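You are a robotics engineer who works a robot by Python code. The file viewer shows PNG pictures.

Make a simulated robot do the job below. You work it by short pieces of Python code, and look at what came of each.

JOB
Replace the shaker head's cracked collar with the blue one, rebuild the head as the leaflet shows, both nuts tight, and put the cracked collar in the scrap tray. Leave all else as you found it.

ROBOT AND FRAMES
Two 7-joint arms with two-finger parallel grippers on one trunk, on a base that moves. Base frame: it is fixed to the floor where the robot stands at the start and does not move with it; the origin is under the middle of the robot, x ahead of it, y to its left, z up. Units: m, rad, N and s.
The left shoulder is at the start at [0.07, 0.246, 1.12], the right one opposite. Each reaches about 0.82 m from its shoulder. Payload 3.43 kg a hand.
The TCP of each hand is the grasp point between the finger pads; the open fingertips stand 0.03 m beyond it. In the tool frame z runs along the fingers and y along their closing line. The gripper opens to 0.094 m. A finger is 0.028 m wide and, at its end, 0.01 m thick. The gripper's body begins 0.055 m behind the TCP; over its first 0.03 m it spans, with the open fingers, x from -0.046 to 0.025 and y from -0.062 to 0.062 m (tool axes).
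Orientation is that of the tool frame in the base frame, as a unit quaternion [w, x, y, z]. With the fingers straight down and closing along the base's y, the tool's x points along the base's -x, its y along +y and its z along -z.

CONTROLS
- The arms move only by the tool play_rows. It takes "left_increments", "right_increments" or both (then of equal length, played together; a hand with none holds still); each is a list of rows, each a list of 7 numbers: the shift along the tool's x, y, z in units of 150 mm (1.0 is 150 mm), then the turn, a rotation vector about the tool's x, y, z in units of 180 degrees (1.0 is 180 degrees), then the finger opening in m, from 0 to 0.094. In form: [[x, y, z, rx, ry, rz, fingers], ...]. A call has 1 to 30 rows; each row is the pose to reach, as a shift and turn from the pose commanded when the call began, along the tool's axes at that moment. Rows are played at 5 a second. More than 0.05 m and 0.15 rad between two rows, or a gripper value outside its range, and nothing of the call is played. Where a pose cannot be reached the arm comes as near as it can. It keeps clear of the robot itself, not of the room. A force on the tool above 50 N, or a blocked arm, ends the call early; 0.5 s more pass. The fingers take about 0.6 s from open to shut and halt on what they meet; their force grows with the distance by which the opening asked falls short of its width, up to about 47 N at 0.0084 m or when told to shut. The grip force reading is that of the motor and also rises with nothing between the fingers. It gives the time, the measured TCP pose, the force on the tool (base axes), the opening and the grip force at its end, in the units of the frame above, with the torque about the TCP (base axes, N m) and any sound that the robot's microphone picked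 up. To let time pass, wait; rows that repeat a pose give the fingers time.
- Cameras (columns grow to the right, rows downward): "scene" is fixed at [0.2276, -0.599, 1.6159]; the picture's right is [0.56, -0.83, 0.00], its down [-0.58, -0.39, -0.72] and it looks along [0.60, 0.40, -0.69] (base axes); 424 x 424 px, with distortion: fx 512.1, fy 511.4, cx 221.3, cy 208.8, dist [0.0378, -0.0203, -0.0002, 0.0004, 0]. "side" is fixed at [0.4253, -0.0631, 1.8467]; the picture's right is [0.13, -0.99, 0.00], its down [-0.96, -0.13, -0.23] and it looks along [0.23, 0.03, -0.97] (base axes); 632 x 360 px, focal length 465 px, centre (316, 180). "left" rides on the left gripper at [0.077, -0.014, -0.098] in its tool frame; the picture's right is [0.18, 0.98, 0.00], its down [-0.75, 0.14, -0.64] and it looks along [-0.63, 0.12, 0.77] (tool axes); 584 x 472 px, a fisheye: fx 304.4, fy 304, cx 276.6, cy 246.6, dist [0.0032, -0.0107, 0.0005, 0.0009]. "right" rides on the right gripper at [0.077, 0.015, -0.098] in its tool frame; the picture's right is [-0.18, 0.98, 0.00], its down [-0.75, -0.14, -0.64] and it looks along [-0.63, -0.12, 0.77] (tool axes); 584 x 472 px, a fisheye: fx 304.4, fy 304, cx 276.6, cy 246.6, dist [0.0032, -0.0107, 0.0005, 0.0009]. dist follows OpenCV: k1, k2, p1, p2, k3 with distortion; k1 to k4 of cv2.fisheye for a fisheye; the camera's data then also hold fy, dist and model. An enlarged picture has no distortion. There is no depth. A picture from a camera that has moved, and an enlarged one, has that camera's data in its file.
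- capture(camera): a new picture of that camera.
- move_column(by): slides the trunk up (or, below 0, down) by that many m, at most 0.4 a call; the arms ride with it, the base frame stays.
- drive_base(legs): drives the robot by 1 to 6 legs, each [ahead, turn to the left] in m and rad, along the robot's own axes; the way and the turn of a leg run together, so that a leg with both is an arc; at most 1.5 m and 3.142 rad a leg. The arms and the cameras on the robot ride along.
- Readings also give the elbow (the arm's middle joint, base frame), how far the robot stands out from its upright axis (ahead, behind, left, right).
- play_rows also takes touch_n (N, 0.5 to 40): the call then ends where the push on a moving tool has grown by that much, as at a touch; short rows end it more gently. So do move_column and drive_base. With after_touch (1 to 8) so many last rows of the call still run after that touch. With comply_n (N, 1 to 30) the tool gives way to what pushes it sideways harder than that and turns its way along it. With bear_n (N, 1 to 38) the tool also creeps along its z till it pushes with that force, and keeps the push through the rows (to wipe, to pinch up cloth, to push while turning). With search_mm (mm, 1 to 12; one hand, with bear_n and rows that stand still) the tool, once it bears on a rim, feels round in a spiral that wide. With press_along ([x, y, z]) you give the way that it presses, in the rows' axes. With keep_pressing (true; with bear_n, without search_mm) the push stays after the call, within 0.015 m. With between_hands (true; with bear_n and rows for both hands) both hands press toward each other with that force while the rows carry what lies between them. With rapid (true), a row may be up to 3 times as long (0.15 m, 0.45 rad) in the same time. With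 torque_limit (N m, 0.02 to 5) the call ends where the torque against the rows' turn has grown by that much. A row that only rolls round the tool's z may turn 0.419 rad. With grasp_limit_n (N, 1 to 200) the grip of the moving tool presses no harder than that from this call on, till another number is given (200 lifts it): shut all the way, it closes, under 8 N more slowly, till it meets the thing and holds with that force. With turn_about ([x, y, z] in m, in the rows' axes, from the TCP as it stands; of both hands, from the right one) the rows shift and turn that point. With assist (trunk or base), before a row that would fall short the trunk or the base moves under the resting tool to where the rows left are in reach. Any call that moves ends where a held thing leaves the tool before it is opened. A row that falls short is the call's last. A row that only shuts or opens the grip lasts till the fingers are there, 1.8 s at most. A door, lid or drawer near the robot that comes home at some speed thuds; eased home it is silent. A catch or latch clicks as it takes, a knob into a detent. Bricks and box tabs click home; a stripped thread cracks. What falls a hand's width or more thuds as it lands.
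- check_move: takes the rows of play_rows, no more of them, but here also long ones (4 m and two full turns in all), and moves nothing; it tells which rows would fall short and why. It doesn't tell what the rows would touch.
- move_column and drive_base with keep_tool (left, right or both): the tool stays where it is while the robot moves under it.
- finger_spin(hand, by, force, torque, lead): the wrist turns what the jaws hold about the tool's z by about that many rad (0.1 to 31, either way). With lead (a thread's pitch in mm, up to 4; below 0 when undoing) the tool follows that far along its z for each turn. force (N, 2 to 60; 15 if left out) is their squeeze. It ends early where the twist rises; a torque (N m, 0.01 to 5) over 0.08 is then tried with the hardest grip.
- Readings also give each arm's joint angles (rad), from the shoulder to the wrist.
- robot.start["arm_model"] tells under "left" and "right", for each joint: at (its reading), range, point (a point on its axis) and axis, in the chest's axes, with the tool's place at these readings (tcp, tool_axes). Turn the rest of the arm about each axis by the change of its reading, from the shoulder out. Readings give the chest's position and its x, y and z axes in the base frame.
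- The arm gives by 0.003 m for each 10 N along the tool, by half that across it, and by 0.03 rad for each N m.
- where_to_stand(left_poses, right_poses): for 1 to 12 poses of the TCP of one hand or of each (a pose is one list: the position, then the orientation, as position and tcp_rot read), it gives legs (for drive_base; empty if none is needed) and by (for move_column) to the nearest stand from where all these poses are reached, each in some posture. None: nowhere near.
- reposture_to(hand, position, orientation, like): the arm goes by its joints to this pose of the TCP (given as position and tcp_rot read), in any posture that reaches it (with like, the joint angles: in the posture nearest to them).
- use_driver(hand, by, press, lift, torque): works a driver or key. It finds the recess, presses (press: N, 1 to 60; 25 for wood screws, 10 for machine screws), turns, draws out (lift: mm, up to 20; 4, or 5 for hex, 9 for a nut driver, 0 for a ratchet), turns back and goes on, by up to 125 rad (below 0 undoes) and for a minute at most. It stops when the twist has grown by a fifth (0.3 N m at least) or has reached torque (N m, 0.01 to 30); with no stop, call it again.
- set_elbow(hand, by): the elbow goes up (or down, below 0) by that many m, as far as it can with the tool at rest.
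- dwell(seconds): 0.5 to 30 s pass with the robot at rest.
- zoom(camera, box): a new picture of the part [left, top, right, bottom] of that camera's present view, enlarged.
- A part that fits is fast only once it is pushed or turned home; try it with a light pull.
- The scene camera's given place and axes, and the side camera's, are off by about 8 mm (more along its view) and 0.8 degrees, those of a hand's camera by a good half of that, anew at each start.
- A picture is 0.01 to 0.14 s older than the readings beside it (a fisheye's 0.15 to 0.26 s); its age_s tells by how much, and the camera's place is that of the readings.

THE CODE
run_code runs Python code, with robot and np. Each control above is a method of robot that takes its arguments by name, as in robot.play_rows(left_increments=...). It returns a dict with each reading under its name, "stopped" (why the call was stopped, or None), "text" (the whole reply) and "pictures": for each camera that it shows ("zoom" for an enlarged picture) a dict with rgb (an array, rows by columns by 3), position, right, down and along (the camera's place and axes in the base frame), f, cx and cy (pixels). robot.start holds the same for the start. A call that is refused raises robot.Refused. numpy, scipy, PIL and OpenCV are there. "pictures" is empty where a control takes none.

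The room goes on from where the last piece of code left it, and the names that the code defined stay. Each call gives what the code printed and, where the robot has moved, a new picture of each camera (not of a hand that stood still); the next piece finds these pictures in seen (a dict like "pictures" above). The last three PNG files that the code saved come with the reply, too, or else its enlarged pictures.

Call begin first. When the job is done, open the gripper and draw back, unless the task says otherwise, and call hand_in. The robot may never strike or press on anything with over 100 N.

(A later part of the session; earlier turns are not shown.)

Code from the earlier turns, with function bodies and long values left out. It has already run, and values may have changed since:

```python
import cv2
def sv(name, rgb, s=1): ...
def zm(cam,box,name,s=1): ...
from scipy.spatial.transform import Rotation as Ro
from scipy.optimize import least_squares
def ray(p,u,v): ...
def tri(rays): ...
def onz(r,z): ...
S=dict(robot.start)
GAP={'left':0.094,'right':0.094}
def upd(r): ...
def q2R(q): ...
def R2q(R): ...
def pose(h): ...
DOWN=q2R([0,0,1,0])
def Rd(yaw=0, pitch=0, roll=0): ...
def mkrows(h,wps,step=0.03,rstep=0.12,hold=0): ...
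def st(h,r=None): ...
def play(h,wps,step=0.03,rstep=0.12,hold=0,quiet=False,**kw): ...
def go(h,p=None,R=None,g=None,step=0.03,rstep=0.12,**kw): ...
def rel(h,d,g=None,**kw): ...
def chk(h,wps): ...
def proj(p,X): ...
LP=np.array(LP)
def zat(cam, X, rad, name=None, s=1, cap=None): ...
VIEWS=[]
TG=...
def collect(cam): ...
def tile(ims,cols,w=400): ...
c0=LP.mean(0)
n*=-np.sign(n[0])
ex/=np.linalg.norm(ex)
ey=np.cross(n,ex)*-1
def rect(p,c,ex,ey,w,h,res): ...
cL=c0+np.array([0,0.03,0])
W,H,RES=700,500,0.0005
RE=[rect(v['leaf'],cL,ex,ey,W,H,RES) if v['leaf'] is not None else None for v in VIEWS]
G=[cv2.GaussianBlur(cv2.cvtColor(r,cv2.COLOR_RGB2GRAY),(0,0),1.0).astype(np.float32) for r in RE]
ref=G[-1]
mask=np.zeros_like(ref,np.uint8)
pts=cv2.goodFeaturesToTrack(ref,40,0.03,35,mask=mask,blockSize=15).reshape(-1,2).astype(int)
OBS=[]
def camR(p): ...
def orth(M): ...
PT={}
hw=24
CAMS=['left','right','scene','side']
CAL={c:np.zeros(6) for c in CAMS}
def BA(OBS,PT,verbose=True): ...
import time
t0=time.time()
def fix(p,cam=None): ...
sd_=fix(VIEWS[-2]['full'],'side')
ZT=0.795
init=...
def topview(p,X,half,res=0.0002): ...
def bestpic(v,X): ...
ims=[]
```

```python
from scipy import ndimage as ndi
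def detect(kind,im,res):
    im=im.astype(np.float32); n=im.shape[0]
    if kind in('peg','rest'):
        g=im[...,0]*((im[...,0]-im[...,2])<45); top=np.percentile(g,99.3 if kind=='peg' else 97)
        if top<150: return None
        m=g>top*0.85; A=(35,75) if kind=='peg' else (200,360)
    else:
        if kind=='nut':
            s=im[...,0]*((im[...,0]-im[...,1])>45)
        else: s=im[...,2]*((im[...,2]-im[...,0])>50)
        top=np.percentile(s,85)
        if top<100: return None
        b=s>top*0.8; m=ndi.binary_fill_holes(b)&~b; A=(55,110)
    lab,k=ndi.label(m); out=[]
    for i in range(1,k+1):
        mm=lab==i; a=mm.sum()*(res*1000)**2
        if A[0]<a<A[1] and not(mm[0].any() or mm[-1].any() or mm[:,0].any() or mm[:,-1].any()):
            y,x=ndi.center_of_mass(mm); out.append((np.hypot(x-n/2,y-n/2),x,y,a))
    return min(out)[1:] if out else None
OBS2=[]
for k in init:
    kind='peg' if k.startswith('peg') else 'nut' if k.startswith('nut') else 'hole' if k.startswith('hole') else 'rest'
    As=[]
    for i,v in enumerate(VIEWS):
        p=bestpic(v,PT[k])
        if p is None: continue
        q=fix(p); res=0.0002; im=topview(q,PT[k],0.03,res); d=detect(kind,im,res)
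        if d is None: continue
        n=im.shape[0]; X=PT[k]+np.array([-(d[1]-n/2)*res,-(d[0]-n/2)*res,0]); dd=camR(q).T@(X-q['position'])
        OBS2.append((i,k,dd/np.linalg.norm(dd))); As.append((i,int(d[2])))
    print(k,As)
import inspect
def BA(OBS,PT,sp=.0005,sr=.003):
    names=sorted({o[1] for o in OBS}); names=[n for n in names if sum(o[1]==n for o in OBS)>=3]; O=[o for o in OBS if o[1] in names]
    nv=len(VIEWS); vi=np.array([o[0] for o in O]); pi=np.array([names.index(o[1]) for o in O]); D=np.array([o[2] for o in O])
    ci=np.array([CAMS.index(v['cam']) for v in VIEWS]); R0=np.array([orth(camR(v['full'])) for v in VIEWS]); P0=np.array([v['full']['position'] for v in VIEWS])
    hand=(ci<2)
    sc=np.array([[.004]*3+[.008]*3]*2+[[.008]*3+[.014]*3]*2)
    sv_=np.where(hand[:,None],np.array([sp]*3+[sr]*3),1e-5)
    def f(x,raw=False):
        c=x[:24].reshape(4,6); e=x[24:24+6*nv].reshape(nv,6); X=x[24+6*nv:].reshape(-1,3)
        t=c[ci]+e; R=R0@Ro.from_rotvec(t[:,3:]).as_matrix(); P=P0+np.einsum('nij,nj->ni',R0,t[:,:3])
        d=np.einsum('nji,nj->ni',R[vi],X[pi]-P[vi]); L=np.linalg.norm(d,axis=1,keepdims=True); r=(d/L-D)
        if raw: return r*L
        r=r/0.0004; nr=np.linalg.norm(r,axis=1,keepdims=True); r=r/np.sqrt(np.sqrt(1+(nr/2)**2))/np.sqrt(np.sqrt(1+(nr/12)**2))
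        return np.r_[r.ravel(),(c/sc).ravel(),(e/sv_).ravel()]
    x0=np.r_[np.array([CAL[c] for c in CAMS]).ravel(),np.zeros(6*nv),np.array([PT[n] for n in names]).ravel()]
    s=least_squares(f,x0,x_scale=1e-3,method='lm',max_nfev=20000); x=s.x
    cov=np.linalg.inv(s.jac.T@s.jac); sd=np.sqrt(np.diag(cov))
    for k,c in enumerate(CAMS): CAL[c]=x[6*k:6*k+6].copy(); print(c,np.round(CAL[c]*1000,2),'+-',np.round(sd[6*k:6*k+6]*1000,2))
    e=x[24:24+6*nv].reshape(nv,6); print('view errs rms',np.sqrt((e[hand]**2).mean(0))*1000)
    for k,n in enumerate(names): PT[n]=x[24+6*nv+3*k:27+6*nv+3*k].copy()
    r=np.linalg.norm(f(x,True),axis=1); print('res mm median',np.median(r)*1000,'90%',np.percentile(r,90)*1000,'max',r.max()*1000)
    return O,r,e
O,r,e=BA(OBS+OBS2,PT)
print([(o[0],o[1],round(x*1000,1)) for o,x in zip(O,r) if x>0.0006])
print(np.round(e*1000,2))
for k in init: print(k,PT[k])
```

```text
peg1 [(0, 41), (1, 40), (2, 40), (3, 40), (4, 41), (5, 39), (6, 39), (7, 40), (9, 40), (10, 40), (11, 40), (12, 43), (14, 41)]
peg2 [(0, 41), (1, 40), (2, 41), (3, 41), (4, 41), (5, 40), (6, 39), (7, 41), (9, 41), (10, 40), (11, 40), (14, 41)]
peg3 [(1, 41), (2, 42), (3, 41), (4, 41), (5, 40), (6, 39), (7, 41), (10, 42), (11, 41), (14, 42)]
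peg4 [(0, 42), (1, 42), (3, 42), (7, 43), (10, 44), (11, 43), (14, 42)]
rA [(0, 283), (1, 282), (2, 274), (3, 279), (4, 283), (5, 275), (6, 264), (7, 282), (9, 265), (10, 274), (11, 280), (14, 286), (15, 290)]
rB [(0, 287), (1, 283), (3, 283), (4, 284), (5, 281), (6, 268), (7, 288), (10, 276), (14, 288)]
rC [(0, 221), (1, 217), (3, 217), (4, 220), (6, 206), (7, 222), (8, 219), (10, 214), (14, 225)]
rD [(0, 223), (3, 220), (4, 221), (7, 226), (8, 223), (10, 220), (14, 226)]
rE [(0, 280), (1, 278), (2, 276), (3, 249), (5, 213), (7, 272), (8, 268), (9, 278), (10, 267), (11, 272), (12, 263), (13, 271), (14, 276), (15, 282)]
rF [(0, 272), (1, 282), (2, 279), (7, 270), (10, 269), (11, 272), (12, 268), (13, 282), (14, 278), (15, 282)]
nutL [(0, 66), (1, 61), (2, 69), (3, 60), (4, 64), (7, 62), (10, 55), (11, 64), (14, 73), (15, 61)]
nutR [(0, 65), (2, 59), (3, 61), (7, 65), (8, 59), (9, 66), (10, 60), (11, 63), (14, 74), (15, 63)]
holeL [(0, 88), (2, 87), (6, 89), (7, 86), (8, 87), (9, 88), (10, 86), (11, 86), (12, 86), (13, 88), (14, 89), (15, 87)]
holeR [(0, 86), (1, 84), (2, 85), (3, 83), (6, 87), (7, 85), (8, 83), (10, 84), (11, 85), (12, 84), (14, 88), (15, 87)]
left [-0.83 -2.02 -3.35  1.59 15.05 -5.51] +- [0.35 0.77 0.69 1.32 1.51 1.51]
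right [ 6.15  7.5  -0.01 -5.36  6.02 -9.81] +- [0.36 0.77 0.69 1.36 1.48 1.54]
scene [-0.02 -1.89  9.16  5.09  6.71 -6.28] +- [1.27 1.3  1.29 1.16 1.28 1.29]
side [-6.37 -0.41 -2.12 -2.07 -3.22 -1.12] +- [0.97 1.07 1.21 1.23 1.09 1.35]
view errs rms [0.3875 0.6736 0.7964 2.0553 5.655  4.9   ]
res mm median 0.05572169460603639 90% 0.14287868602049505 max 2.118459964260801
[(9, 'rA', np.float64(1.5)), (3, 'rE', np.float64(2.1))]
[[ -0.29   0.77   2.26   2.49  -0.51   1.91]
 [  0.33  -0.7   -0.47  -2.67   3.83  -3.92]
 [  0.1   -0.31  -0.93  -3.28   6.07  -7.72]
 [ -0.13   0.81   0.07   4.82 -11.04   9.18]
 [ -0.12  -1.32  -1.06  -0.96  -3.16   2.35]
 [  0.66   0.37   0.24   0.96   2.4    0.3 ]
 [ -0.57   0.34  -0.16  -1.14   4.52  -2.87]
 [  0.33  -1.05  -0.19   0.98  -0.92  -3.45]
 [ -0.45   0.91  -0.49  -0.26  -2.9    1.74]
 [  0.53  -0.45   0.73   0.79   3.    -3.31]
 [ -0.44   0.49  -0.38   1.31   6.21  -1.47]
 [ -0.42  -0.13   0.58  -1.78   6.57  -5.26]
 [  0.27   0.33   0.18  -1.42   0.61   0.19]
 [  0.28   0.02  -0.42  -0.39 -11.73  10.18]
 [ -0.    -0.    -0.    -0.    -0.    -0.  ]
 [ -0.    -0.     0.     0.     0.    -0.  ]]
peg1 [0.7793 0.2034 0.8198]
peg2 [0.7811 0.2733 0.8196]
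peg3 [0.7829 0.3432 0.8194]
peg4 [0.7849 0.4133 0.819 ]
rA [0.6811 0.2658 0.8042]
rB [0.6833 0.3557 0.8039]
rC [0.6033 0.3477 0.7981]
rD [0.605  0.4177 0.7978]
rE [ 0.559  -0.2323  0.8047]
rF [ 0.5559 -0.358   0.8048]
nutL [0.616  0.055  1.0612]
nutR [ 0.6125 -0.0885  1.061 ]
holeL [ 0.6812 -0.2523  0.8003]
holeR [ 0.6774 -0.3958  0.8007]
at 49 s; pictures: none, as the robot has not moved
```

```python
def leafobs(p):
    q=fix(p); g=cv2.GaussianBlur(cv2.cvtColor(rect(q,cL2,ex2,ey2,W,H,RES),cv2.COLOR_RGB2GRAY),(0,0),1.0).astype(np.float32); out=[]
    for j in range(len(pts)):
        d=PT['L%d'%j]-cL2; x,y=d@ex2/RES+W/2,d@ey2/RES+H/2
        T=cv2.getRectSubPix(REF2,(2*hw+1,2*hw+1),(x,y)); xi,yi=int(x),int(y)
        x0,y0=max(0,xi-hw-30),max(0,yi-hw-30)
        m=cv2.matchTemplate(g[y0:yi+hw+31,x0:xi+hw+31],T,cv2.TM_CCOEFF_NORMED); _,mx,_,(a,b)=cv2.minMaxLoc(m)
        if mx<0.9 or a in(0,m.shape[1]-1) or b in(0,m.shape[0]-1): continue
        da=0.5*(m[b,a-1]-m[b,a+1])/(m[b,a-1]-2*mx+m[b,a+1]); db=0.5*(m[b-1,a]-m[b+1,a])/(m[b-1,a]-2*mx+m[b+1,a])
        X=cL2+(x0+a+da+hw-W/2)*RES*ex2+(y0+b+db+hw-H/2)*RES*ey2
        d=camR(q).T@(X-q['position']); out.append(('L%d'%j,d/np.linalg.norm(d),X-PT['L%d'%j]))
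    return out
LL=np.array([PT['L%d'%j] for j in range(len(pts))]); cm=LL.mean(0); n2=np.linalg.svd(LL-cm)[2][2]; n2*=-np.sign(n2[0]); print(n2,np.abs((LL-cm)@n2).max())
ex2=np.cross([0,0,1],n2); ex2/=np.linalg.norm(ex2); ey2=-np.cross(n2,ex2); cL2=cL-((cL-cm)@n2)*n2
REF2=cv2.GaussianBlur(cv2.cvtColor(rect(fix(VIEWS[-1]['leaf']),cL2,ex2,ey2,W,H,RES),cv2.COLOR_RGB2GRAY),(0,0),1.0).astype(np.float32)
def test(h):
    z=zat(h,*TG['leaf']); o=leafobs(z); print('  ',len(o),np.mean([a[2] for a in o],0)*1000, z['position'],z['right'],z['age_s'])
go('left',[0.58,0.16,1.2],Rd(-40,15))
go('left',[0.58,0.16,1.2],Rd(0,15)); test('left'); test('left'); upd(robot.dwell(seconds=1)); st('left'); test('left')
go('left',[0.58,0.16,1.2],Rd(40,15))
go('left',[0.58,0.16,1.2],Rd(0,15)); test('left'); upd(robot.dwell(seconds=1)); st('left'); test('left');upd(robot.dwell(seconds=1)); st('left'); test('left')
```

```text
[-0.8654  0.0305  0.5002] 0.0001940157815433947
[left t=51.0] p=[0.5827 0.16   1.198 ] ypr=[-39.59 -14.73  -0.2 ] F=[0.4, -0.4, 0.1] M=[0.0, 0.01, 0.0] gap=0.0938 gf=0.1 stop=None
   > left joints allow a turn about the tool's z of: [4.189, -3.491]
[left t=52.8] p=[0.5793 0.1595 1.2022] ypr=[  0.27 -14.95  -0.27] F=[0.4, -0.5, -0.8] M=[-0.01, -0.02, -0.01] gap=0.0938 gf=0.1 stop=None
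   > left joints allow a turn about the tool's z of: [4.538, -2.618]
   27 [0.2504 1.2141 0.3493] [0.4777 0.1454 1.2772] [-0.1823  0.9819 -0.0507] 0.161
   27 [0.2503 1.2141 0.3489] [0.4777 0.1454 1.2772] [-0.1823  0.9819 -0.0507] 0.161
[left t=53.8] p=[0.5792 0.1595 1.2022] ypr=[  0.15 -14.95  -0.25] F=[-0.3, 0.0, 0.6] M=[0.01, -0.02, 0.0] gap=0.0938 gf=0.1 stop=None
   27 [0.3025 0.1488 0.5043] [0.4776 0.1457 1.2772] [-0.1804  0.9823 -0.0504] 0.166
[left t=55.6] p=[0.579  0.1604 1.201 ] ypr=[ 39.88 -15.12  -0.11] F=[0.1, 0.3, -0.1] M=[0.02, 0.01, -0.03] gap=0.0938 gf=0.0 stop=None
   > left joints allow a turn about the tool's z of: [5.76, -1.745]
[left t=57.3] p=[0.5818 0.1604 1.1989] ypr=[ -0.02 -15.17   0.12] F=[-0.6, -0.1, -0.3] M=[0.0, -0.03, -0.01] gap=0.0938 gf=0.1 stop=None
   > left joints allow a turn about the tool's z of: [4.538, -2.618]
   28 [ 0.5939 -4.2294  1.2674] [0.4807 0.1474 1.2742] [-0.1793  0.9827 -0.0461] 0.181
[left t=58.3] p=[0.5817 0.1602 1.199 ] ypr=[  0.1  -15.17   0.1 ] F=[0.0, 0.0, 0.4] M=[0.03, 0.01, 0.03] gap=0.0938 gf=0.1 stop=None
   27 [0.785  1.7388 1.2421] [0.4806 0.1471 1.2743] [-0.1809  0.9824 -0.0465] 0.185
[left t=59.3] p=[0.5817 0.1601 1.199 ] ypr=[  0.1  -15.17   0.1 ] F=[0.6, 0.5, 0.2] M=[-0.01, -0.01, 0.01] gap=0.0938 gf=0.0 stop=None
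   27 [0.7833 1.7103 1.2408] [0.4806 0.1471 1.2743] [-0.1809  0.9824 -0.0465] 0.19
at 59 s; pictures: scene, left, side, 156_zoom.png, 159_zoom.png, 162_zoom.png
```

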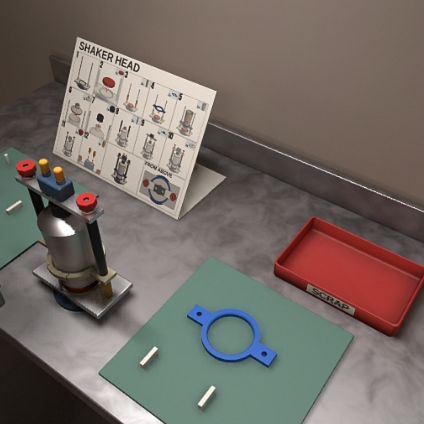

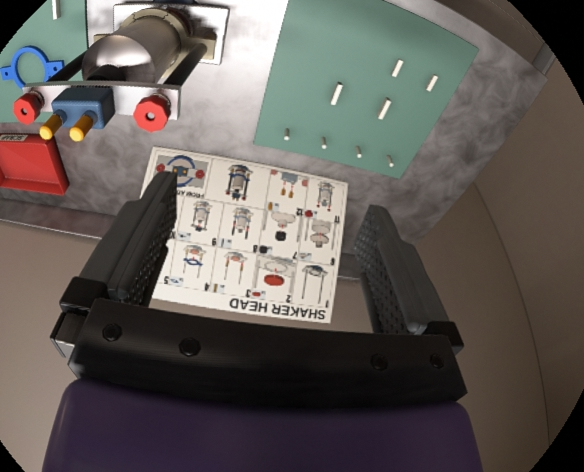

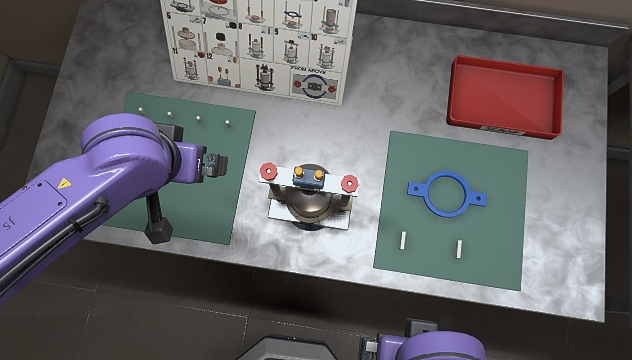

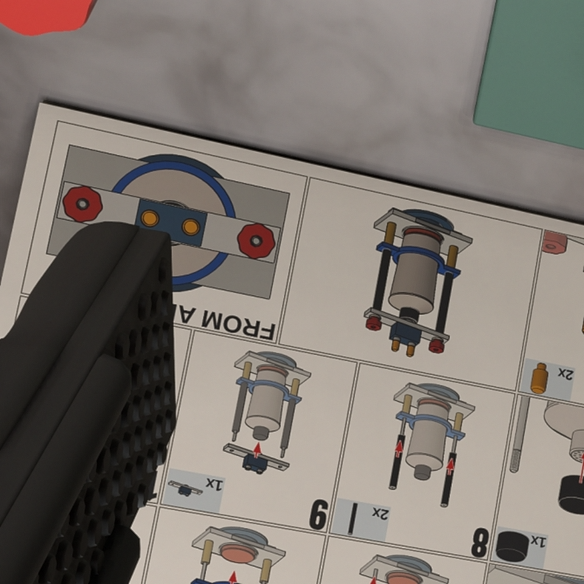

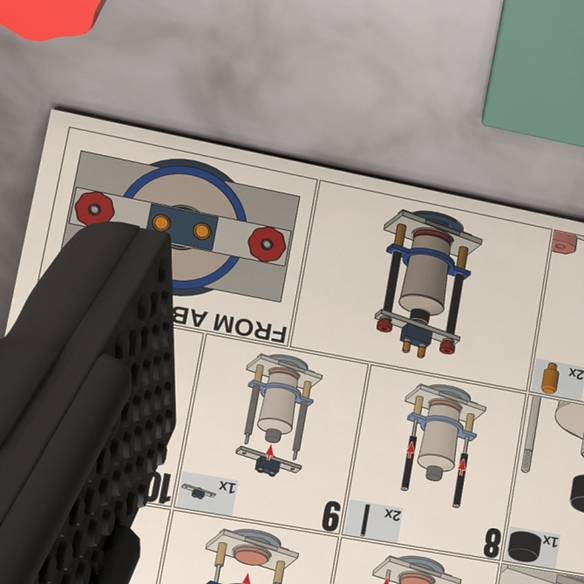

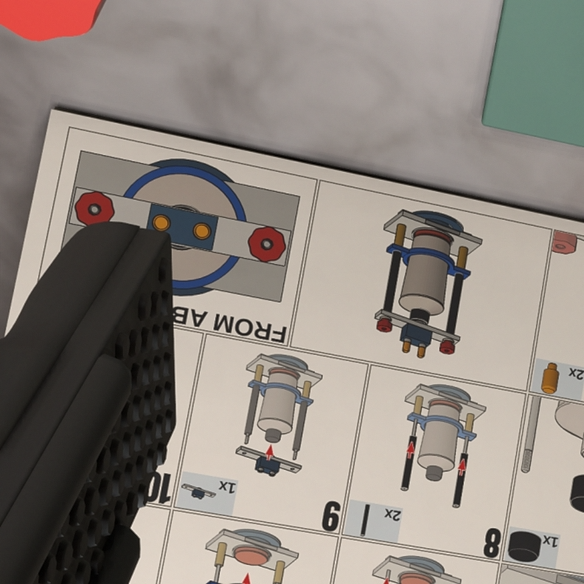

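```python
TG={'leaf':([0.9,0.08,0.87],0.13),'head':([0.614,-0.017,1.07],0.1),'pegs':([0.76,0.3,0.81],0.13),'lrest':([0.64,0.34,0.8],0.1),'rmat':([0.62,-0.32,0.8],0.13)}
OLD=VIEWS; VIEWS=[]
def settle(t=1.0): return upd(robot.dwell(seconds=t))
for P,R in [([0.58,0.05,1.2],Rd(0,0)),([0.6,0.1,1.2],Rd(40,10)),([0.62,0.04,1.18],Rd(0,25)),([0.58,0.12,1.18],Rd(-45,15)),([0.62,0.1,1.18],Rd(-90,0)),([0.6,0.2,1.2],Rd(-30,-10)),([0.66,0.27,1.04],Rd(-30,10)),([0.66,0.28,1.0],Rd(-100,0)),([0.70,0.32,0.97],Rd(0,0)),([0.66,0.32,1.0],Rd(50,0))]:
    go('left',P,R,quiet=True); settle(); collect('left')
go('left',[0.6,0.3,1.2],Rd(0,0),quiet=True); go('left',[0.42,0.34,1.2],Rd(0,0),quiet=True)
for P,R in [([0.59,-0.06,1.22],Rd(0,0)),([0.58,-0.16,1.2],Rd(45,15)),([0.62,-0.13,1.18],Rd(90,0)),([0.62,-0.08,1.18],Rd(0,25)),([0.6,-0.1,1.2],Rd(-35,10)),([0.6,-0.22,1.2],Rd(35,-10)),([0.64,-0.28,1.04],Rd(30,10)),([0.62,-0.29,1.0],Rd(100,0)),([0.66,-0.32,0.97],Rd(0,0)),([0.64,-0.32,1.0],Rd(-50,0))]:
    go('right',P,R,quiet=True); settle(); collect('right')
go('right',[0.55,-0.3,1.2],Rd(0,0),quiet=True); go('right',[0.36,-0.18,1.2],Rd(0,0),quiet=True); settle()
collect('side'); collect('scene')
def allobs(VIEWS):
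    O=[]
    for i,v in enumerate(VIEWS):
        if v['leaf'] is not None:
            try: O+=[(i,a,b) for a,b,_ in leafobs(v['leaf'])]
            except Exception as ex_: print(i,ex_)
        for k in init:
            kind='peg' if k.startswith('peg') else 'nut' if k.startswith('nut') else 'hole' if k.startswith('hole') else 'rest'
            p=bestpic(v,PT[k])
            if p is None: continue
            q=fix(p); res=0.0002; im=topview(q,PT[k],0.03,res); d=detect(kind,im,res)
            if d is None: continue
            n=im.shape[0]; X=PT[k]+np.array([-(d[1]-n/2)*res,-(d[0]-n/2)*res,0]); dd=camR(q).T@(X-q['position'])
            O.append((i,k,dd/np.linalg.norm(dd)))
    return O
OBS=allobs(VIEWS); print(np.bincount([o[0] for o in OBS]))
O,r,e=BA(OBS,PT,.0005,.001)
print([(o[0],o[1],round(x*1000,1)) for o,x in zip(O,r) if x>0.0006])
print(np.round(e*1000,2))
for k in init: print(k,PT[k])
sv('a.png',np.zeros((8,8,3)))
```

```text
[50 36 49 43 50 29 28 27  9  6 27 42 17 42 46  7  9  4 39  4 54 47]
left [ 0.82 -3.17 -1.97  2.31 11.64 -1.18] +- [0.25 0.54 0.56 0.49 0.62 0.62]
right [ 6.83  5.49  0.91 -5.94  2.98 -7.99] +- [0.25 0.54 0.56 0.5  0.62 0.62]
scene [-2.83  0.95  8.82  5.51 10.19 -2.76] +- [0.91 1.01 0.94 0.82 0.86 0.76]
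side [-7.2   0.29 -1.23 -1.69 -2.55  3.8 ] +- [0.83 0.92 0.9  0.88 0.79 0.72]
view errs rms [0.6027 0.3323 0.4343 0.7736 0.5121 0.7245]
res mm median 0.039040096787385736 90% 0.11506586287908938 max 2.333048170816878
[(16, 'L39', np.float64(1.0)), (16, 'rD', np.float64(2.3))]
[[ 0.32 -0.01  0.2  -0.2   0.31 -1.85]
 [-1.2  -0.03 -0.1   1.35 -0.28  0.46]
 [-0.02  0.3   0.42 -0.32 -0.04  0.42]
 [ 0.56 -0.03 -0.25  0.41 -0.27  1.44]
 [-0.05  0.16 -0.01 -0.24  0.53 -0.35]
 [-0.11  0.42  0.21 -1.23  0.26  0.46]
 [ 0.39 -0.29  0.1   0.14  1.19 -0.29]
 [ 0.45  0.06 -0.32  0.91 -0.26 -0.52]
 [-0.42 -0.34 -0.26 -0.71 -1.14 -0.58]
 [ 0.09 -0.3  -0.02 -0.06 -0.13  0.78]
 [-0.89 -0.26 -0.09  0.37 -0.57 -0.26]
 [ 0.19 -0.07 -1.01 -0.13  0.2   0.33]
 [ 0.09  0.44  0.93 -1.3   0.58 -0.55]
 [ 0.54  0.18  0.56  1.18 -0.33  0.71]
 [-1.11 -0.33 -0.88 -0.71 -0.39  0.12]
 [-0.33 -0.16 -0.23  0.54 -0.39 -0.32]
 [ 1.5  -0.63  0.15  1.16 -0.1   0.79]
 [ 0.02 -0.24  0.05  0.42 -0.09  0.14]
 [-0.2   0.38  0.45 -0.7   0.75 -1.12]
 [ 0.3   0.77  0.1  -0.93  0.38  0.04]
 [-0.    0.   -0.   -0.   -0.    0.  ]
 [-0.    0.    0.    0.    0.   -0.  ]]
peg1 [0.7811 0.2035 0.8169]
peg2 [0.7832 0.2735 0.8168]
peg3 [0.7853 0.3435 0.8166]
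peg4 [0.7875 0.4136 0.8164]
rA [0.683  0.2665 0.8013]
rB [0.6856 0.3565 0.8012]
rC [0.6054 0.3489 0.7953]
rD [0.6073 0.4189 0.7952]
rE [ 0.5581 -0.232   0.8019]
rF [ 0.5543 -0.3578  0.802 ]
nutL [0.6166 0.0555 1.0587]
nutR [ 0.6124 -0.0884  1.0585]
holeL [ 0.6804 -0.2526  0.7974]
holeR [ 0.6759 -0.3963  0.7977]
at 136 s; pictures: scene, left, side, a.png
```

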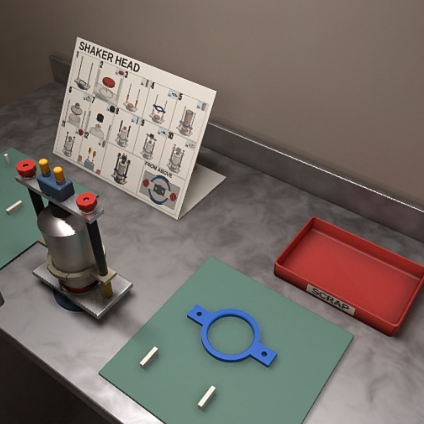

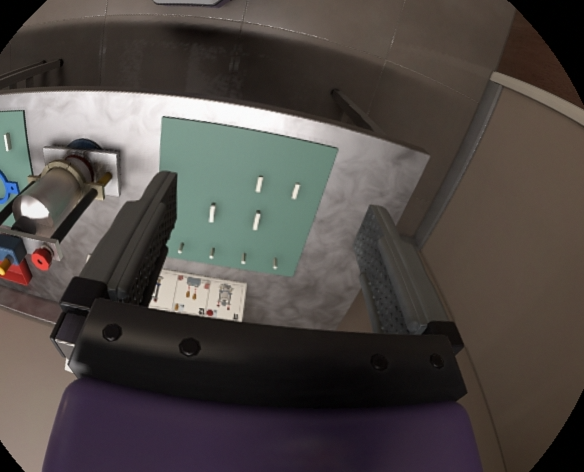

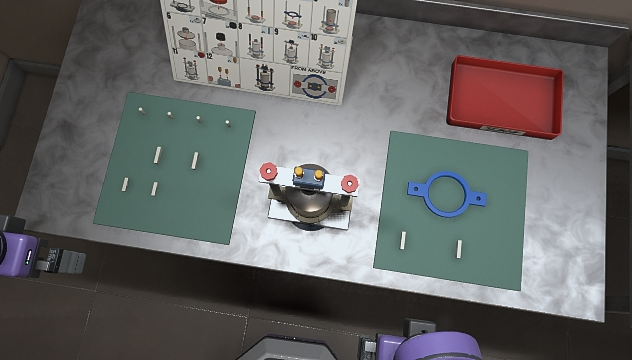

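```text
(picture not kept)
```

```python
NL=PT['nutL'].copy(); NR=PT['nutR'].copy(); HC=(NL+NR)/2; AY=(NL-NR); AY[2]=0; AY/=np.linalg.norm(AY); AX=np.cross(AY,[0,0,1.]); HYAW=np.degrees(np.arctan2(AX[1],AX[0])); print(HC,AX,AY,HYAW)
go('left',[0.47,0.1,1.15],Rd(0,20),quiet=True)
chk('left',[([0.47,0.0,1.09],Rd(-7,35),None)])
go('left',[0.47,0.0,1.09],Rd(-7,35)); settle()
cap=robot.capture(camera='left')['pictures']['left']
FV=[fix(zat('left',[HC[0],HC[1],z],0.1,cap=cap)) for z in (1.03,0.87)]
def grid(im,res,a0,b0,sa,sb,step=0.01,col=(0,255,255)):
    # pixel (x,y) <-> a=a0+sa*(x-w/2)*res, b=b0+sb*(y-h/2)*res
    im=im.copy(); h,w=im.shape[:2]; ov=im.copy()
    for a in np.arange(np.ceil((a0-w/2*res)/step),np.floor((a0+w/2*res)/step)+1)*step:
        x=int(round(w/2+(a-a0)/res*sa)); cv2.line(ov,(x,0),(x,h),col,1); cv2.putText(im,'%d'%round(a*1000),(x+2,12),0,0.4,col,1);cv2.putText(ov,'%d'%round(a*1000),(x+2,12),0,0.4,col,1)
    for b in np.arange(np.ceil((b0-h/2*res)/step),np.floor((b0+h/2*res)/step)+1)*step:
        y=int(round(h/2+(b-b0)/res*sb)); cv2.line(ov,(0,y),(w,y),col,1); cv2.putText(im,'%d'%round(b*1000),(2,y-2),0,0.4,col,1);cv2.putText(ov,'%d'%round(b*1000),(2,y-2),0,0.4,col,1)
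    return cv2.addWeighted(im,0.7,ov,0.3,0)
def elev(p,z,off=0,w=1100,h=800,res=0.0002,yoff=0):
    c=np.array([HC[0],HC[1],z])+off*AX+yoff*AY
    return grid(rect(p,c,-AY,np.array([0,0,-1.]),w,h,res),res,yoff,z,-1,-1)
sv('a.png',elev(FV[0],1.03)); sv('b.png',elev(FV[1],0.86)); print(FV[0]['position'])
```

```text
[ 0.6145 -0.0164  1.0586] [ 0.9996 -0.0297  0.    ] [0.0297 0.9996 0.    ] -1.7012314266940516
every row is in reach
[left t=139.4] p=[ 0.4696 -0.001   1.0917] ypr=[ -6.47 -35.26  -0.47] F=[0.2, -0.2, -0.4] M=[-0.02, 0.0, 0.0] gap=0.0938 gf=0.1 stop=None
   > left joints allow a turn about the tool's z of: [5.061, -1.222]
[0.3457 0.     1.1254]
at 140 s; pictures: scene, left, side, a.png, b.png
```

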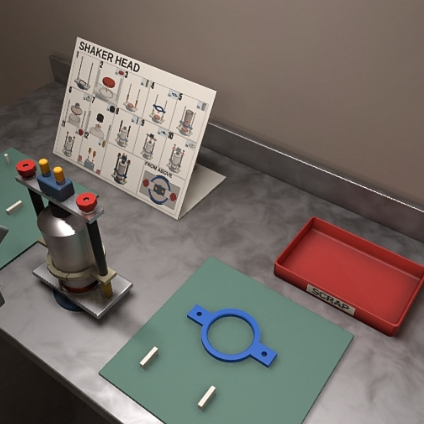

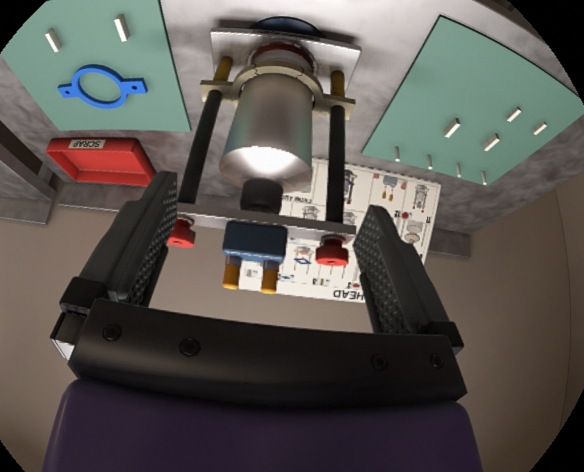

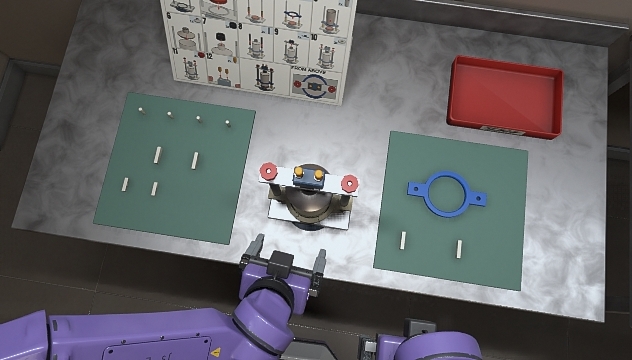

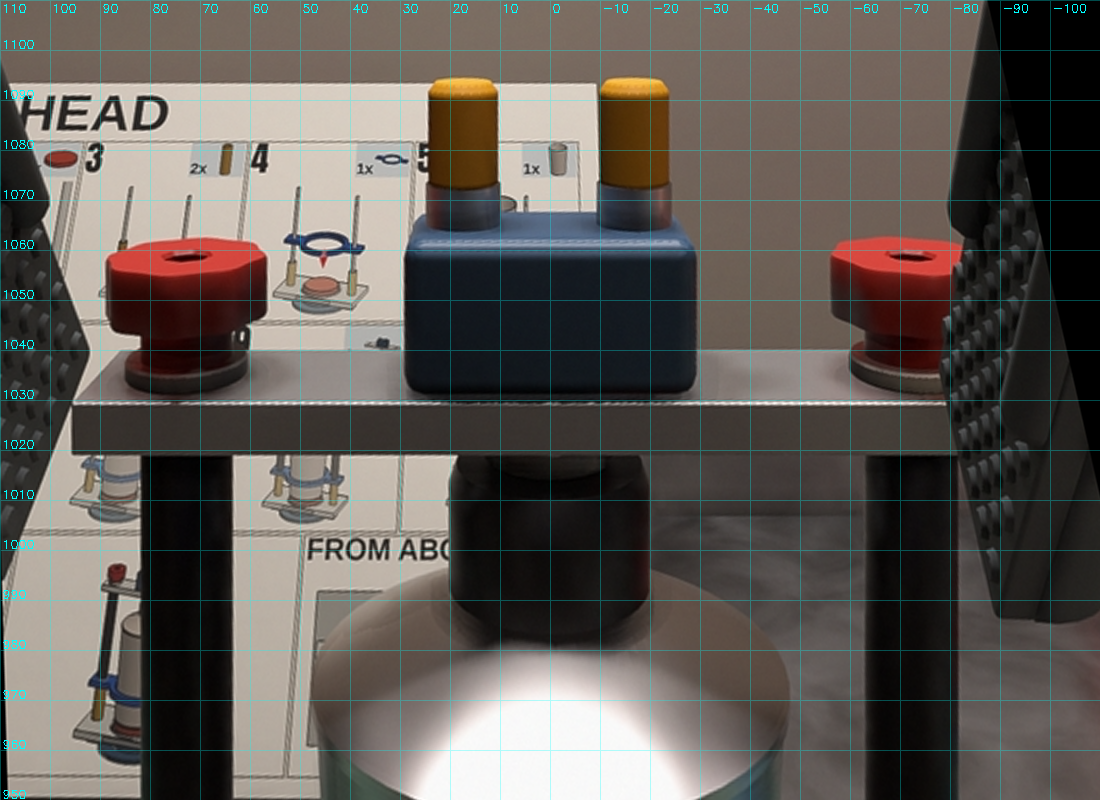

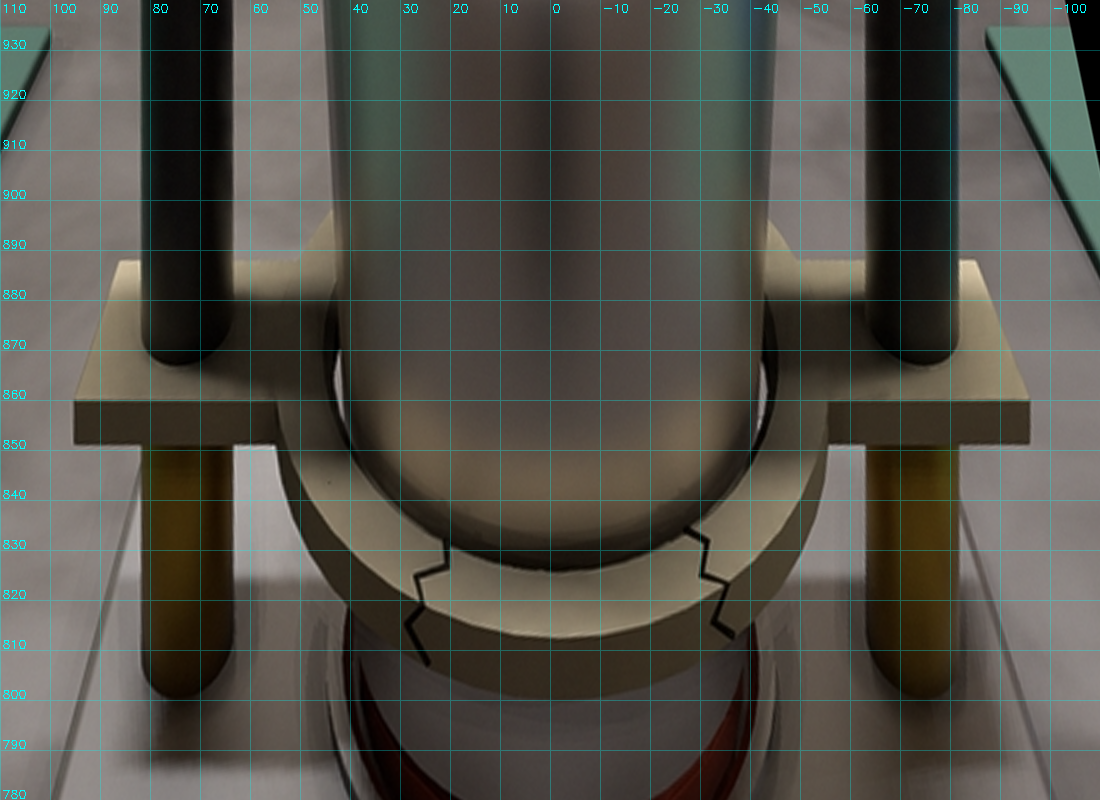

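```python
go('left',[0.42,0.1,1.2],Rd(0,10),quiet=True); go('left',[0.38,0.2,1.2],Rd(0,0),quiet=True); settle()
sd_=fix(robot.capture(camera='side')['pictures']['side'],'side'); sc_=fix(robot.capture(camera='scene')['pictures']['scene'],'scene')
for n,u in [('edge',(300,272)),('edge2',(600,321))]: print(n,onz(ray(sd_,*u),0.783))
for z in (0.1,0.3): print('base',onz(ray(sd_,290,337),z))
for n,a,b in [('trayFL',(448,117),(275,263)),('trayFR',(562,133),(396,326)),('trayBL',(456,56),(314,217)),('matR_BL',(391,131),(212,257)),('matR_FL',(374,267),(99,373)),('matR_BR',(528,151),(353,336))]: print(n,tri([ray(sd_,*a),ray(sc_,*b)]))
r=upd(robot.drive_base(legs=[[0.17,0]])); print(r['text'])
```

```text
edge [ 0.4603 -0.0115  0.783 ]
edge2 [ 0.4385 -0.6778  0.783 ]
base [0.2531 0.022  0.1   ]
base [0.2726 0.0131 0.3   ]
trayFL (array([ 0.8623, -0.3132,  0.8072]), [0.0004, 0.0004])
trayFR (array([ 0.8463, -0.5715,  0.8228]), [0.0027, 0.0027])
trayBL (array([ 1.0205, -0.3217,  0.8145]), [0.0011, 0.0011])
matR_BL (array([ 0.8202, -0.1853,  0.7828]), [0.001, 0.001])
matR_FL (array([ 0.4915, -0.1749,  0.7857]), [0.0006, 0.0006])
matR_BR (array([ 0.8077, -0.5115,  0.7857]), [0.001, 0.001])
time: 147.0
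left_position: [0.5487, 0.1998, 1.2018]
left_tcp_rot: [-0.001, 0.002, 1.0, 0.003]
left_ft_force: [-0.8, 0.6, -0.8]
left_moment: [0.01, 0.0, 0.0]
left_finger_gap: 0.0938
left_grasp_force: 0.1
left_joint angles: [2.681, 0.925, 0.867, 2.162, -0.377, -1.796, 1.539]
left_elbow: [0.3435, 0.4611, 1.4031]
right_position: [0.5285, -0.1799, 1.1997]
right_tcp_rot: [-0.002, 0.002, 1.0, -0.001]
right_ft_force: [-0.3, -0.4, 0.0]
right_moment: [0.02, -0.04, 0.01]
right_finger_gap: 0.0941
right_grasp_force: 0.1
right_joint angles: [2.45, 0.979, 1.154, 2.218, -0.379, -1.918, 1.759]
right_elbow: [0.3647, -0.473, 1.3735]
trunk travel left (down, up): [-0.82, 0.02]
robot x, y, heading: [0.1687, 0.0014, -0.006]
stands out: [0.435, 0.272, 0.54, 0.543]
chest position: [0.1697, -0.0002, 1.2379]
chest axes: [[1.0, -0.0015, 0.0], [0.0015, 1.0, 0.0], [0.0, 0.0, 1.0]]
at 147 s; pictures: scene, right, left, side
```

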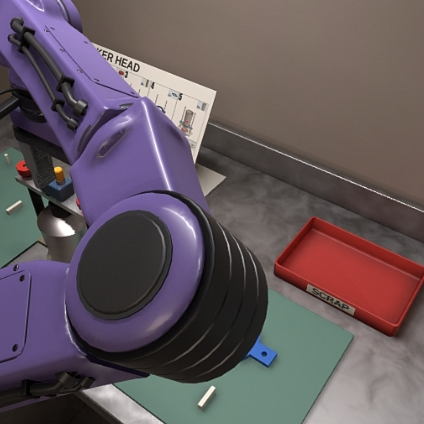

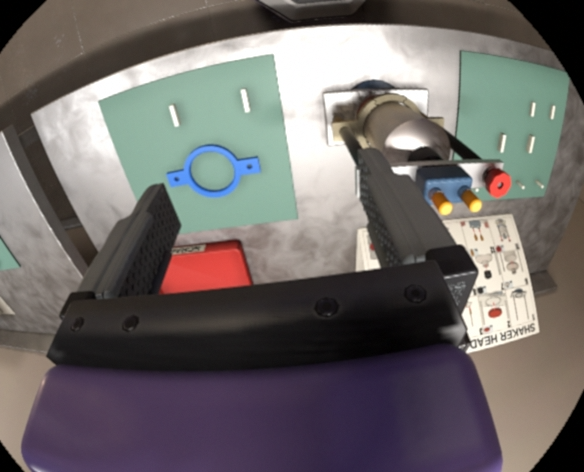

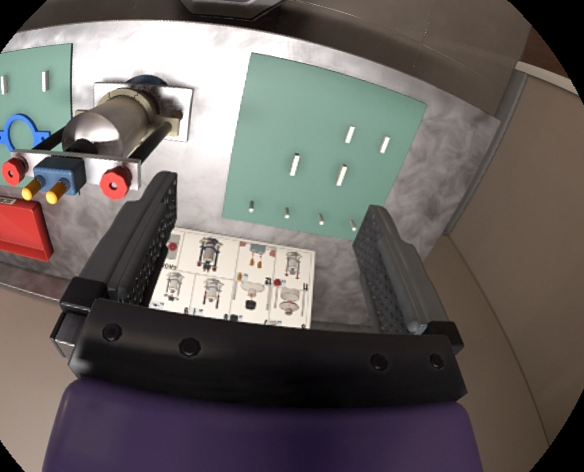

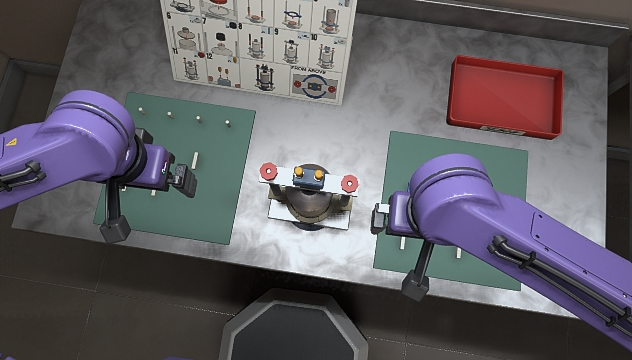

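```python
def kindof(k): return 'peg' if k.startswith('peg') else 'nut' if k.startswith('nut') else 'hole' if k.startswith('hole') else 'rest'
def see(h,X,rad,cap=None):
    z=zat(h,X,rad,cap=cap); return None if z is None else fix(z)
def find(h,kind,X,cap=None,rad=0.03):
    X=np.array(X,float); q=see(h,X,rad,cap)
    if q is None: return None
    res=0.0002; im=topview(q,X,0.03,res); d=detect(kind,im,res)
    if d is None: return None
    n=im.shape[0]; return X+np.array([-(d[1]-n/2)*res,-(d[0]-n/2)*res,0])
def lm(h,keys):
    cap=robot.capture(camera=h)['pictures'][h]
    for k in keys:
        X=find(h,kindof(k),PT[k],cap); print('  ',h,k,None if X is None else np.round((X-PT[k])*1000,1))
settle()
lm('left',['nutL','nutR','peg1','peg3','rA','rD']); lm('right',['nutL','rE','rF','holeL','holeR'])
def fine(h,p,R=None,g=None,tol=0.0004,n=3,quiet=False):
    p=np.array(p,float)
    for i in range(n):
        P,Rr=pose(h)
        if np.linalg.norm(P-p)<tol and (R is None or (Rr.inv()*R).magnitude()<0.004) and (g is None or g==GAP[h]): break
        go(h,p,R,g,quiet=True,hold=1)
    if not quiet: st(h)
fine('left',[NL[0],NL[1],1.12],Rd(HYAW),0.05); settle(); lm('left',['nutL','peg1','rA'])
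q=see('left',NL,0.05); sv('a.png',q['rgb'])
```

```text
left nutL [0.6 0.3 0. ]
   left nutR [ 0.5 -0.1  0. ]
   left peg1 [1.1 0.6 0. ]
   left peg3 [1.2 0.8 0. ]
   left rA [0.7 0.8 0. ]
   left rD [0.8 1.  0. ]
   right nutL [-0.2  1.   0. ]
   right rE [-0.1  0.7  0. ]
   right rF [0.1 0.5 0. ]
   right holeL [0.3 0.8 0. ]
   right holeR [0.4 0.5 0. ]
[left t=151.2] p=[0.6178 0.0563 1.1182] ypr=[-1.49 -0.12 -0.46] F=[-0.5, 0.0, -0.2] M=[-0.03, -0.01, -0.03] gap=0.0502 gf=0.0 stop=None
   left nutL None
   left peg1 None
   left rA [-1.2  0.8  0. ]
at 152 s; pictures: scene, left, side, a.png
```

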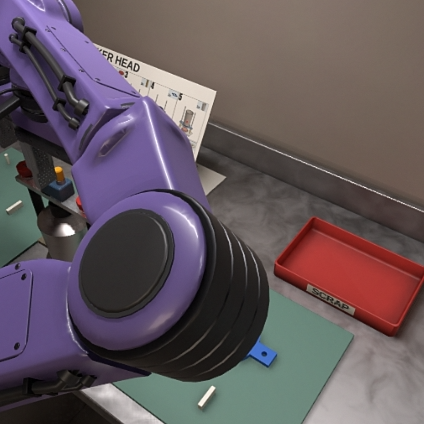

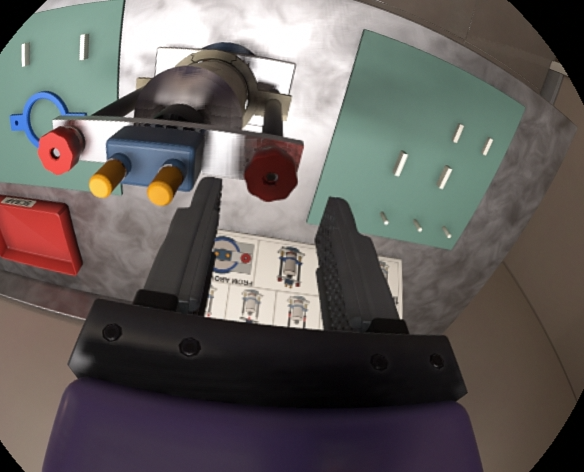

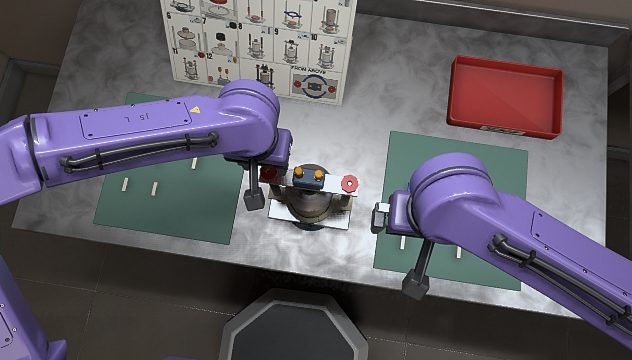

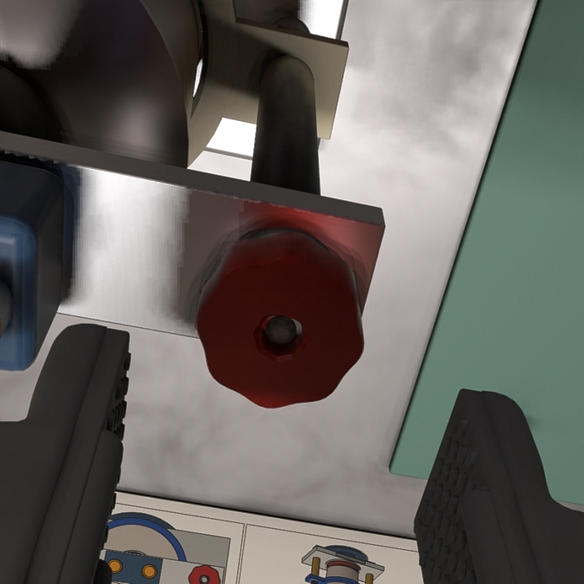

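```python
def raw(h,d,hold=1,**kw):
    R0=pose(h)[1]; row=[*map(float,R0.inv().apply(np.array(d))/0.15),0,0,0,GAP[h]]
    return upd(robot.play_rows(**{h+'_increments':[row]*(1+hold)},**kw))
def nutpos(h,X):
    q=see(h,X,0.03); res=0.0001; im=topview(q,X,0.025,res).astype(np.float32)
    return im
P0=pose('left')[0]; im0=nutpos('left',NL); cum=np.zeros(3)
for d in [(0,0,0),(0,0,0),(-.001,0,0),(-.001,0,0),(.001,0,0),(.001,0,0),(0,-.001,0),(0,-.001,0),(0,.002,0),(0,0,.001),(0,0,.001),(0,0,-.002),(0,0,0.02),(0,0,-0.02)]:
    raw('left',d); a=pose('left')[0]; settle(0.6); cum+=d
    im=nutpos('left',NL); m=cv2.matchTemplate(im,im0[100:400,100:400],cv2.TM_CCOEFF_NORMED); _,mx,_,(x,y)=cv2.minMaxLoc(m)
    print(np.round(cum*1000,1),np.round((a-P0)*1000,1),np.round((pose('left')[0]-P0)*1000,1),np.round((pose('left')[1]*DOWN.inv()).as_euler('ZYX',degrees=True),2),'apparent nut shift',-(y-100)*0.1,-(x-100)*0.1,round(mx,2),S['chest position'])
sv('a.png',im0)
```

```text
[0. 0. 0.] [0. 0. 0.] [0. 0. 0.] [-1.49 -0.12 -0.46] apparent nut shift -0.1 0.0 1.0 [0.1701, 0.0003, 1.2401]
[0. 0. 0.] [0. 0. 0.] [0. 0. 0.] [-1.49 -0.12 -0.46] apparent nut shift -0.1 -0.1 1.0 [0.1701, 0.0003, 1.2401]
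[-1.  0.  0.] [ 1.3  1.8 -0.7] [ 1.3  1.9 -0.6] [-1.49 -0.12 -0.46] apparent nut shift 0.5 -0.30000000000000004 1.0 [0.1701, 0.0003, 1.2401]
[-2.  0.  0.] [-2.2  2.2 -0.5] [-2.3  2.3 -0.4] [-1.49 -0.12 -0.46] apparent nut shift 0.5 -0.30000000000000004 0.99 [0.1701, 0.0003, 1.2401]
[-1.  0.  0.] [-1.1  1.4 -0.7] [-1.1  1.4 -0.8] [-1.49 -0.12 -0.46] apparent nut shift 0.7000000000000001 -1.0 1.0 [0.1701, 0.0003, 1.2401]
[0. 0. 0.] [-1.1  1.4 -0.7] [-1.1  1.4 -0.7] [-1.49 -0.12 -0.46] apparent nut shift 0.7000000000000001 -0.9 1.0 [0.1701, 0.0003, 1.2401]
[ 0. -1.  0.] [ 1.4  0.6 -1.2] [ 1.5  0.4 -1.3] [-1.49 -0.12 -0.46] apparent nut shift 0.30000000000000004 0.6000000000000001 1.0 [0.1701, 0.0003, 1.2401]
[ 0. -2.  0.] [-0.8 -0.6 -0.6] [-0.8 -0.7 -0.6] [-1.49 -0.12 -0.46] apparent nut shift 1.1 0.8 0.99 [0.1701, 0.0003, 1.2401]
[0. 0. 0.] [-0.7  1.7 -0.1] [-1.   1.9 -0.3] [-1.49 -0.12 -0.46] apparent nut shift 0.2 -0.30000000000000004 1.0 [0.1701, 0.0003, 1.2401]
[0. 0. 1.] [-0.8  1.8  0.4] [-0.5  0.5  1. ] [-1.49 -0.12 -0.46] apparent nut shift 0.8 -0.8 1.0 [0.1701, 0.0003, 1.2401]
[0. 0. 2.] [-0.4  0.2  1. ] [-0.4  0.2  1.2] [-1.49 -0.12 -0.46] apparent nut shift -0.8 -0.9 1.0 [0.1701, 0.0003, 1.2401]
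[0. 0. 0.] [ 0.7 -0.1 -0.3] [ 0.6 -0.1 -0.4] [-1.49 -0.12 -0.46] apparent nut shift 0.7000000000000001 -0.5 1.0 [0.1701, 0.0003, 1.2401]
[ 0.  0. 20.] [ 0.2  0.1 19.9] [ 0.5 -0.1 19.9] [-1.49 -0.12 -0.46] apparent nut shift 0.4 -0.4 0.95 [0.1699, 0.0002, 1.2392]
[0. 0. 0.] [ 0.2  0.5 -0.2] [0.  0.6 0. ] [-1.49 -0.12 -0.46] apparent nut shift -0.5 1.3 1.0 [0.1697, -0.0011, 1.2395]
at 168 s; pictures: scene, side, a.png
```

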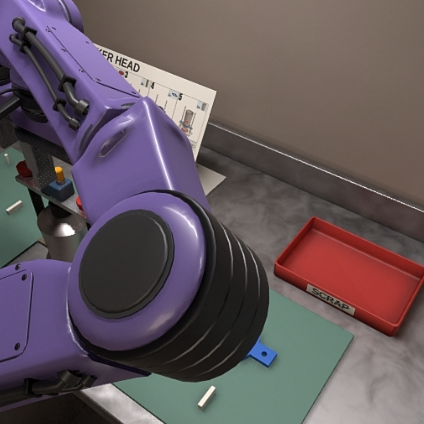

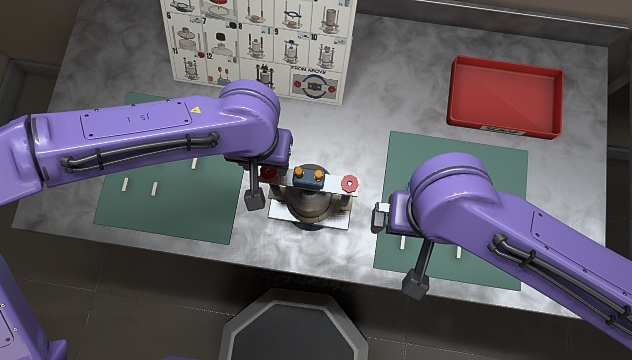

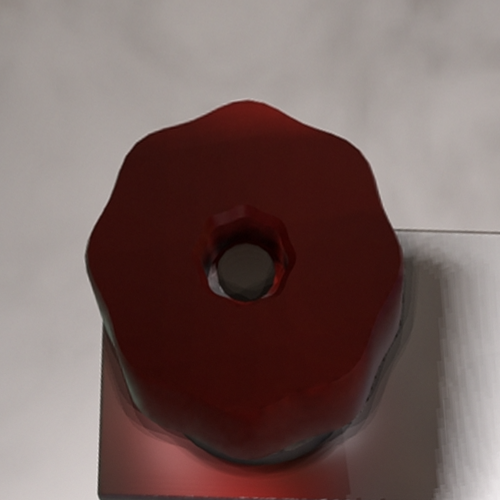

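```python
cap=robot.capture(camera='left')['pictures']['left']; u=proj(fix(cap,'left'),NL)[0]; box=[int(u[0]-45),int(u[1]-45),int(u[0]+45),int(u[1]+45)]
z0=dict(robot.zoom(camera='left',box=box)['pictures']['zoom']); z0['cam']='left'; z0=fix(z0)
def shot():
    z=dict(z0); z['rgb']=robot.zoom(camera='left',box=box)['pictures']['zoom']['rgb']; return topview(z,NL,0.02,0.00005).astype(np.float32)
im0=shot(); cum=np.zeros(3); P0=pose('left')[0]
for d in [(0,0,0),(-.001,0,0),(-.001,0,0),(.001,0,0),(.001,0,0),(0,-.001,0),(0,-.001,0),(0,.002,0),(0.0003,0,0),(0,0.0003,0),(-.0003,-.0003,0),(0,0,0.04),(0,0,-0.04),(0,0.04,0),(0,-0.04,0),(0.04,0,0),(-0.04,0,0)]:
    raw('left',d); settle(0.6); cum+=d
    if np.abs(cum).max()>0.01: continue
    im=shot(); m=cv2.matchTemplate(im,im0[200:600,200:600],cv2.TM_CCOEFF_NORMED); _,mx,_,(x,y)=cv2.minMaxLoc(m)
    print(np.round(cum*1000,1),'read',np.round((pose('left')[0]-P0)*1000,1),'true',round((y-200)*0.05,2),round((x-200)*0.05,2),round(mx,2))
sv('a.png',np.zeros((8,8,3)))
```

```text
[0. 0. 0.] read [-0.1  0.   0.1] true 0.1 0.05 0.99
[-1.  0.  0.] read [-0.2 -0.8 -0.6] true -1.2 0.2 0.98
[-2.  0.  0.] read [-0.7  0.4 -0.3] true -2.45 0.45 0.93
[-1.  0.  0.] read [-1.   0.7  0.7] true -1.6 0.95 0.97
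[0. 0. 0.] read [-0.2  0.  -0.7] true -0.2 0.6 0.98
[ 0. -1.  0.] read [ 1.1 -1.5 -1. ] true -0.4 -0.85 0.98
[ 0. -2.  0.] read [ 1.1 -1.4 -0.9] true -0.35 -0.85 0.98
[0. 0. 0.] read [-0.2 -0.3 -0.6] true -0.75 0.4 0.98
[0.3 0.  0. ] read [ 0.  -0.2  0.4] true 0.0 0.5 0.99
[0.3 0.3 0. ] read [ 0.  -0.2  0.4] true 0.0 0.55 0.99
[0. 0. 0.] read [ 0.  -0.2  0.4] true 0.0 0.55 0.99
[0. 0. 0.] read [ 0.7 -1.2  1. ] true 0.0 -0.1 0.98
[0. 0. 0.] read [-1.8  0.3 -1. ] true -1.6 0.65 0.96
[0. 0. 0.] read [-1.1 -0.3 -0.3] true -1.05 -0.05 0.98
at 191 s; pictures: scene, side, a.png
```

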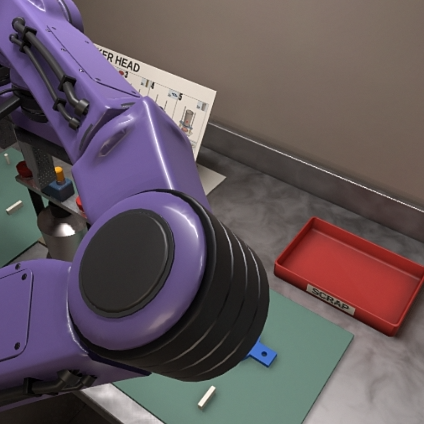

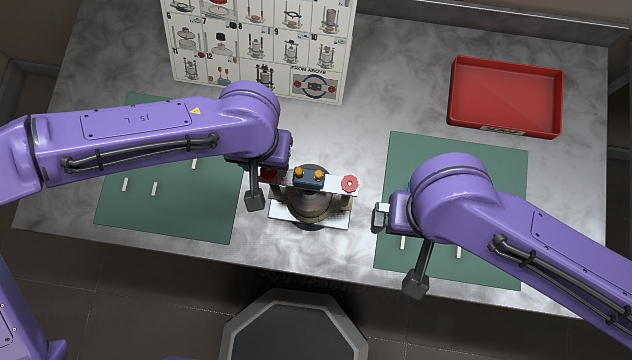

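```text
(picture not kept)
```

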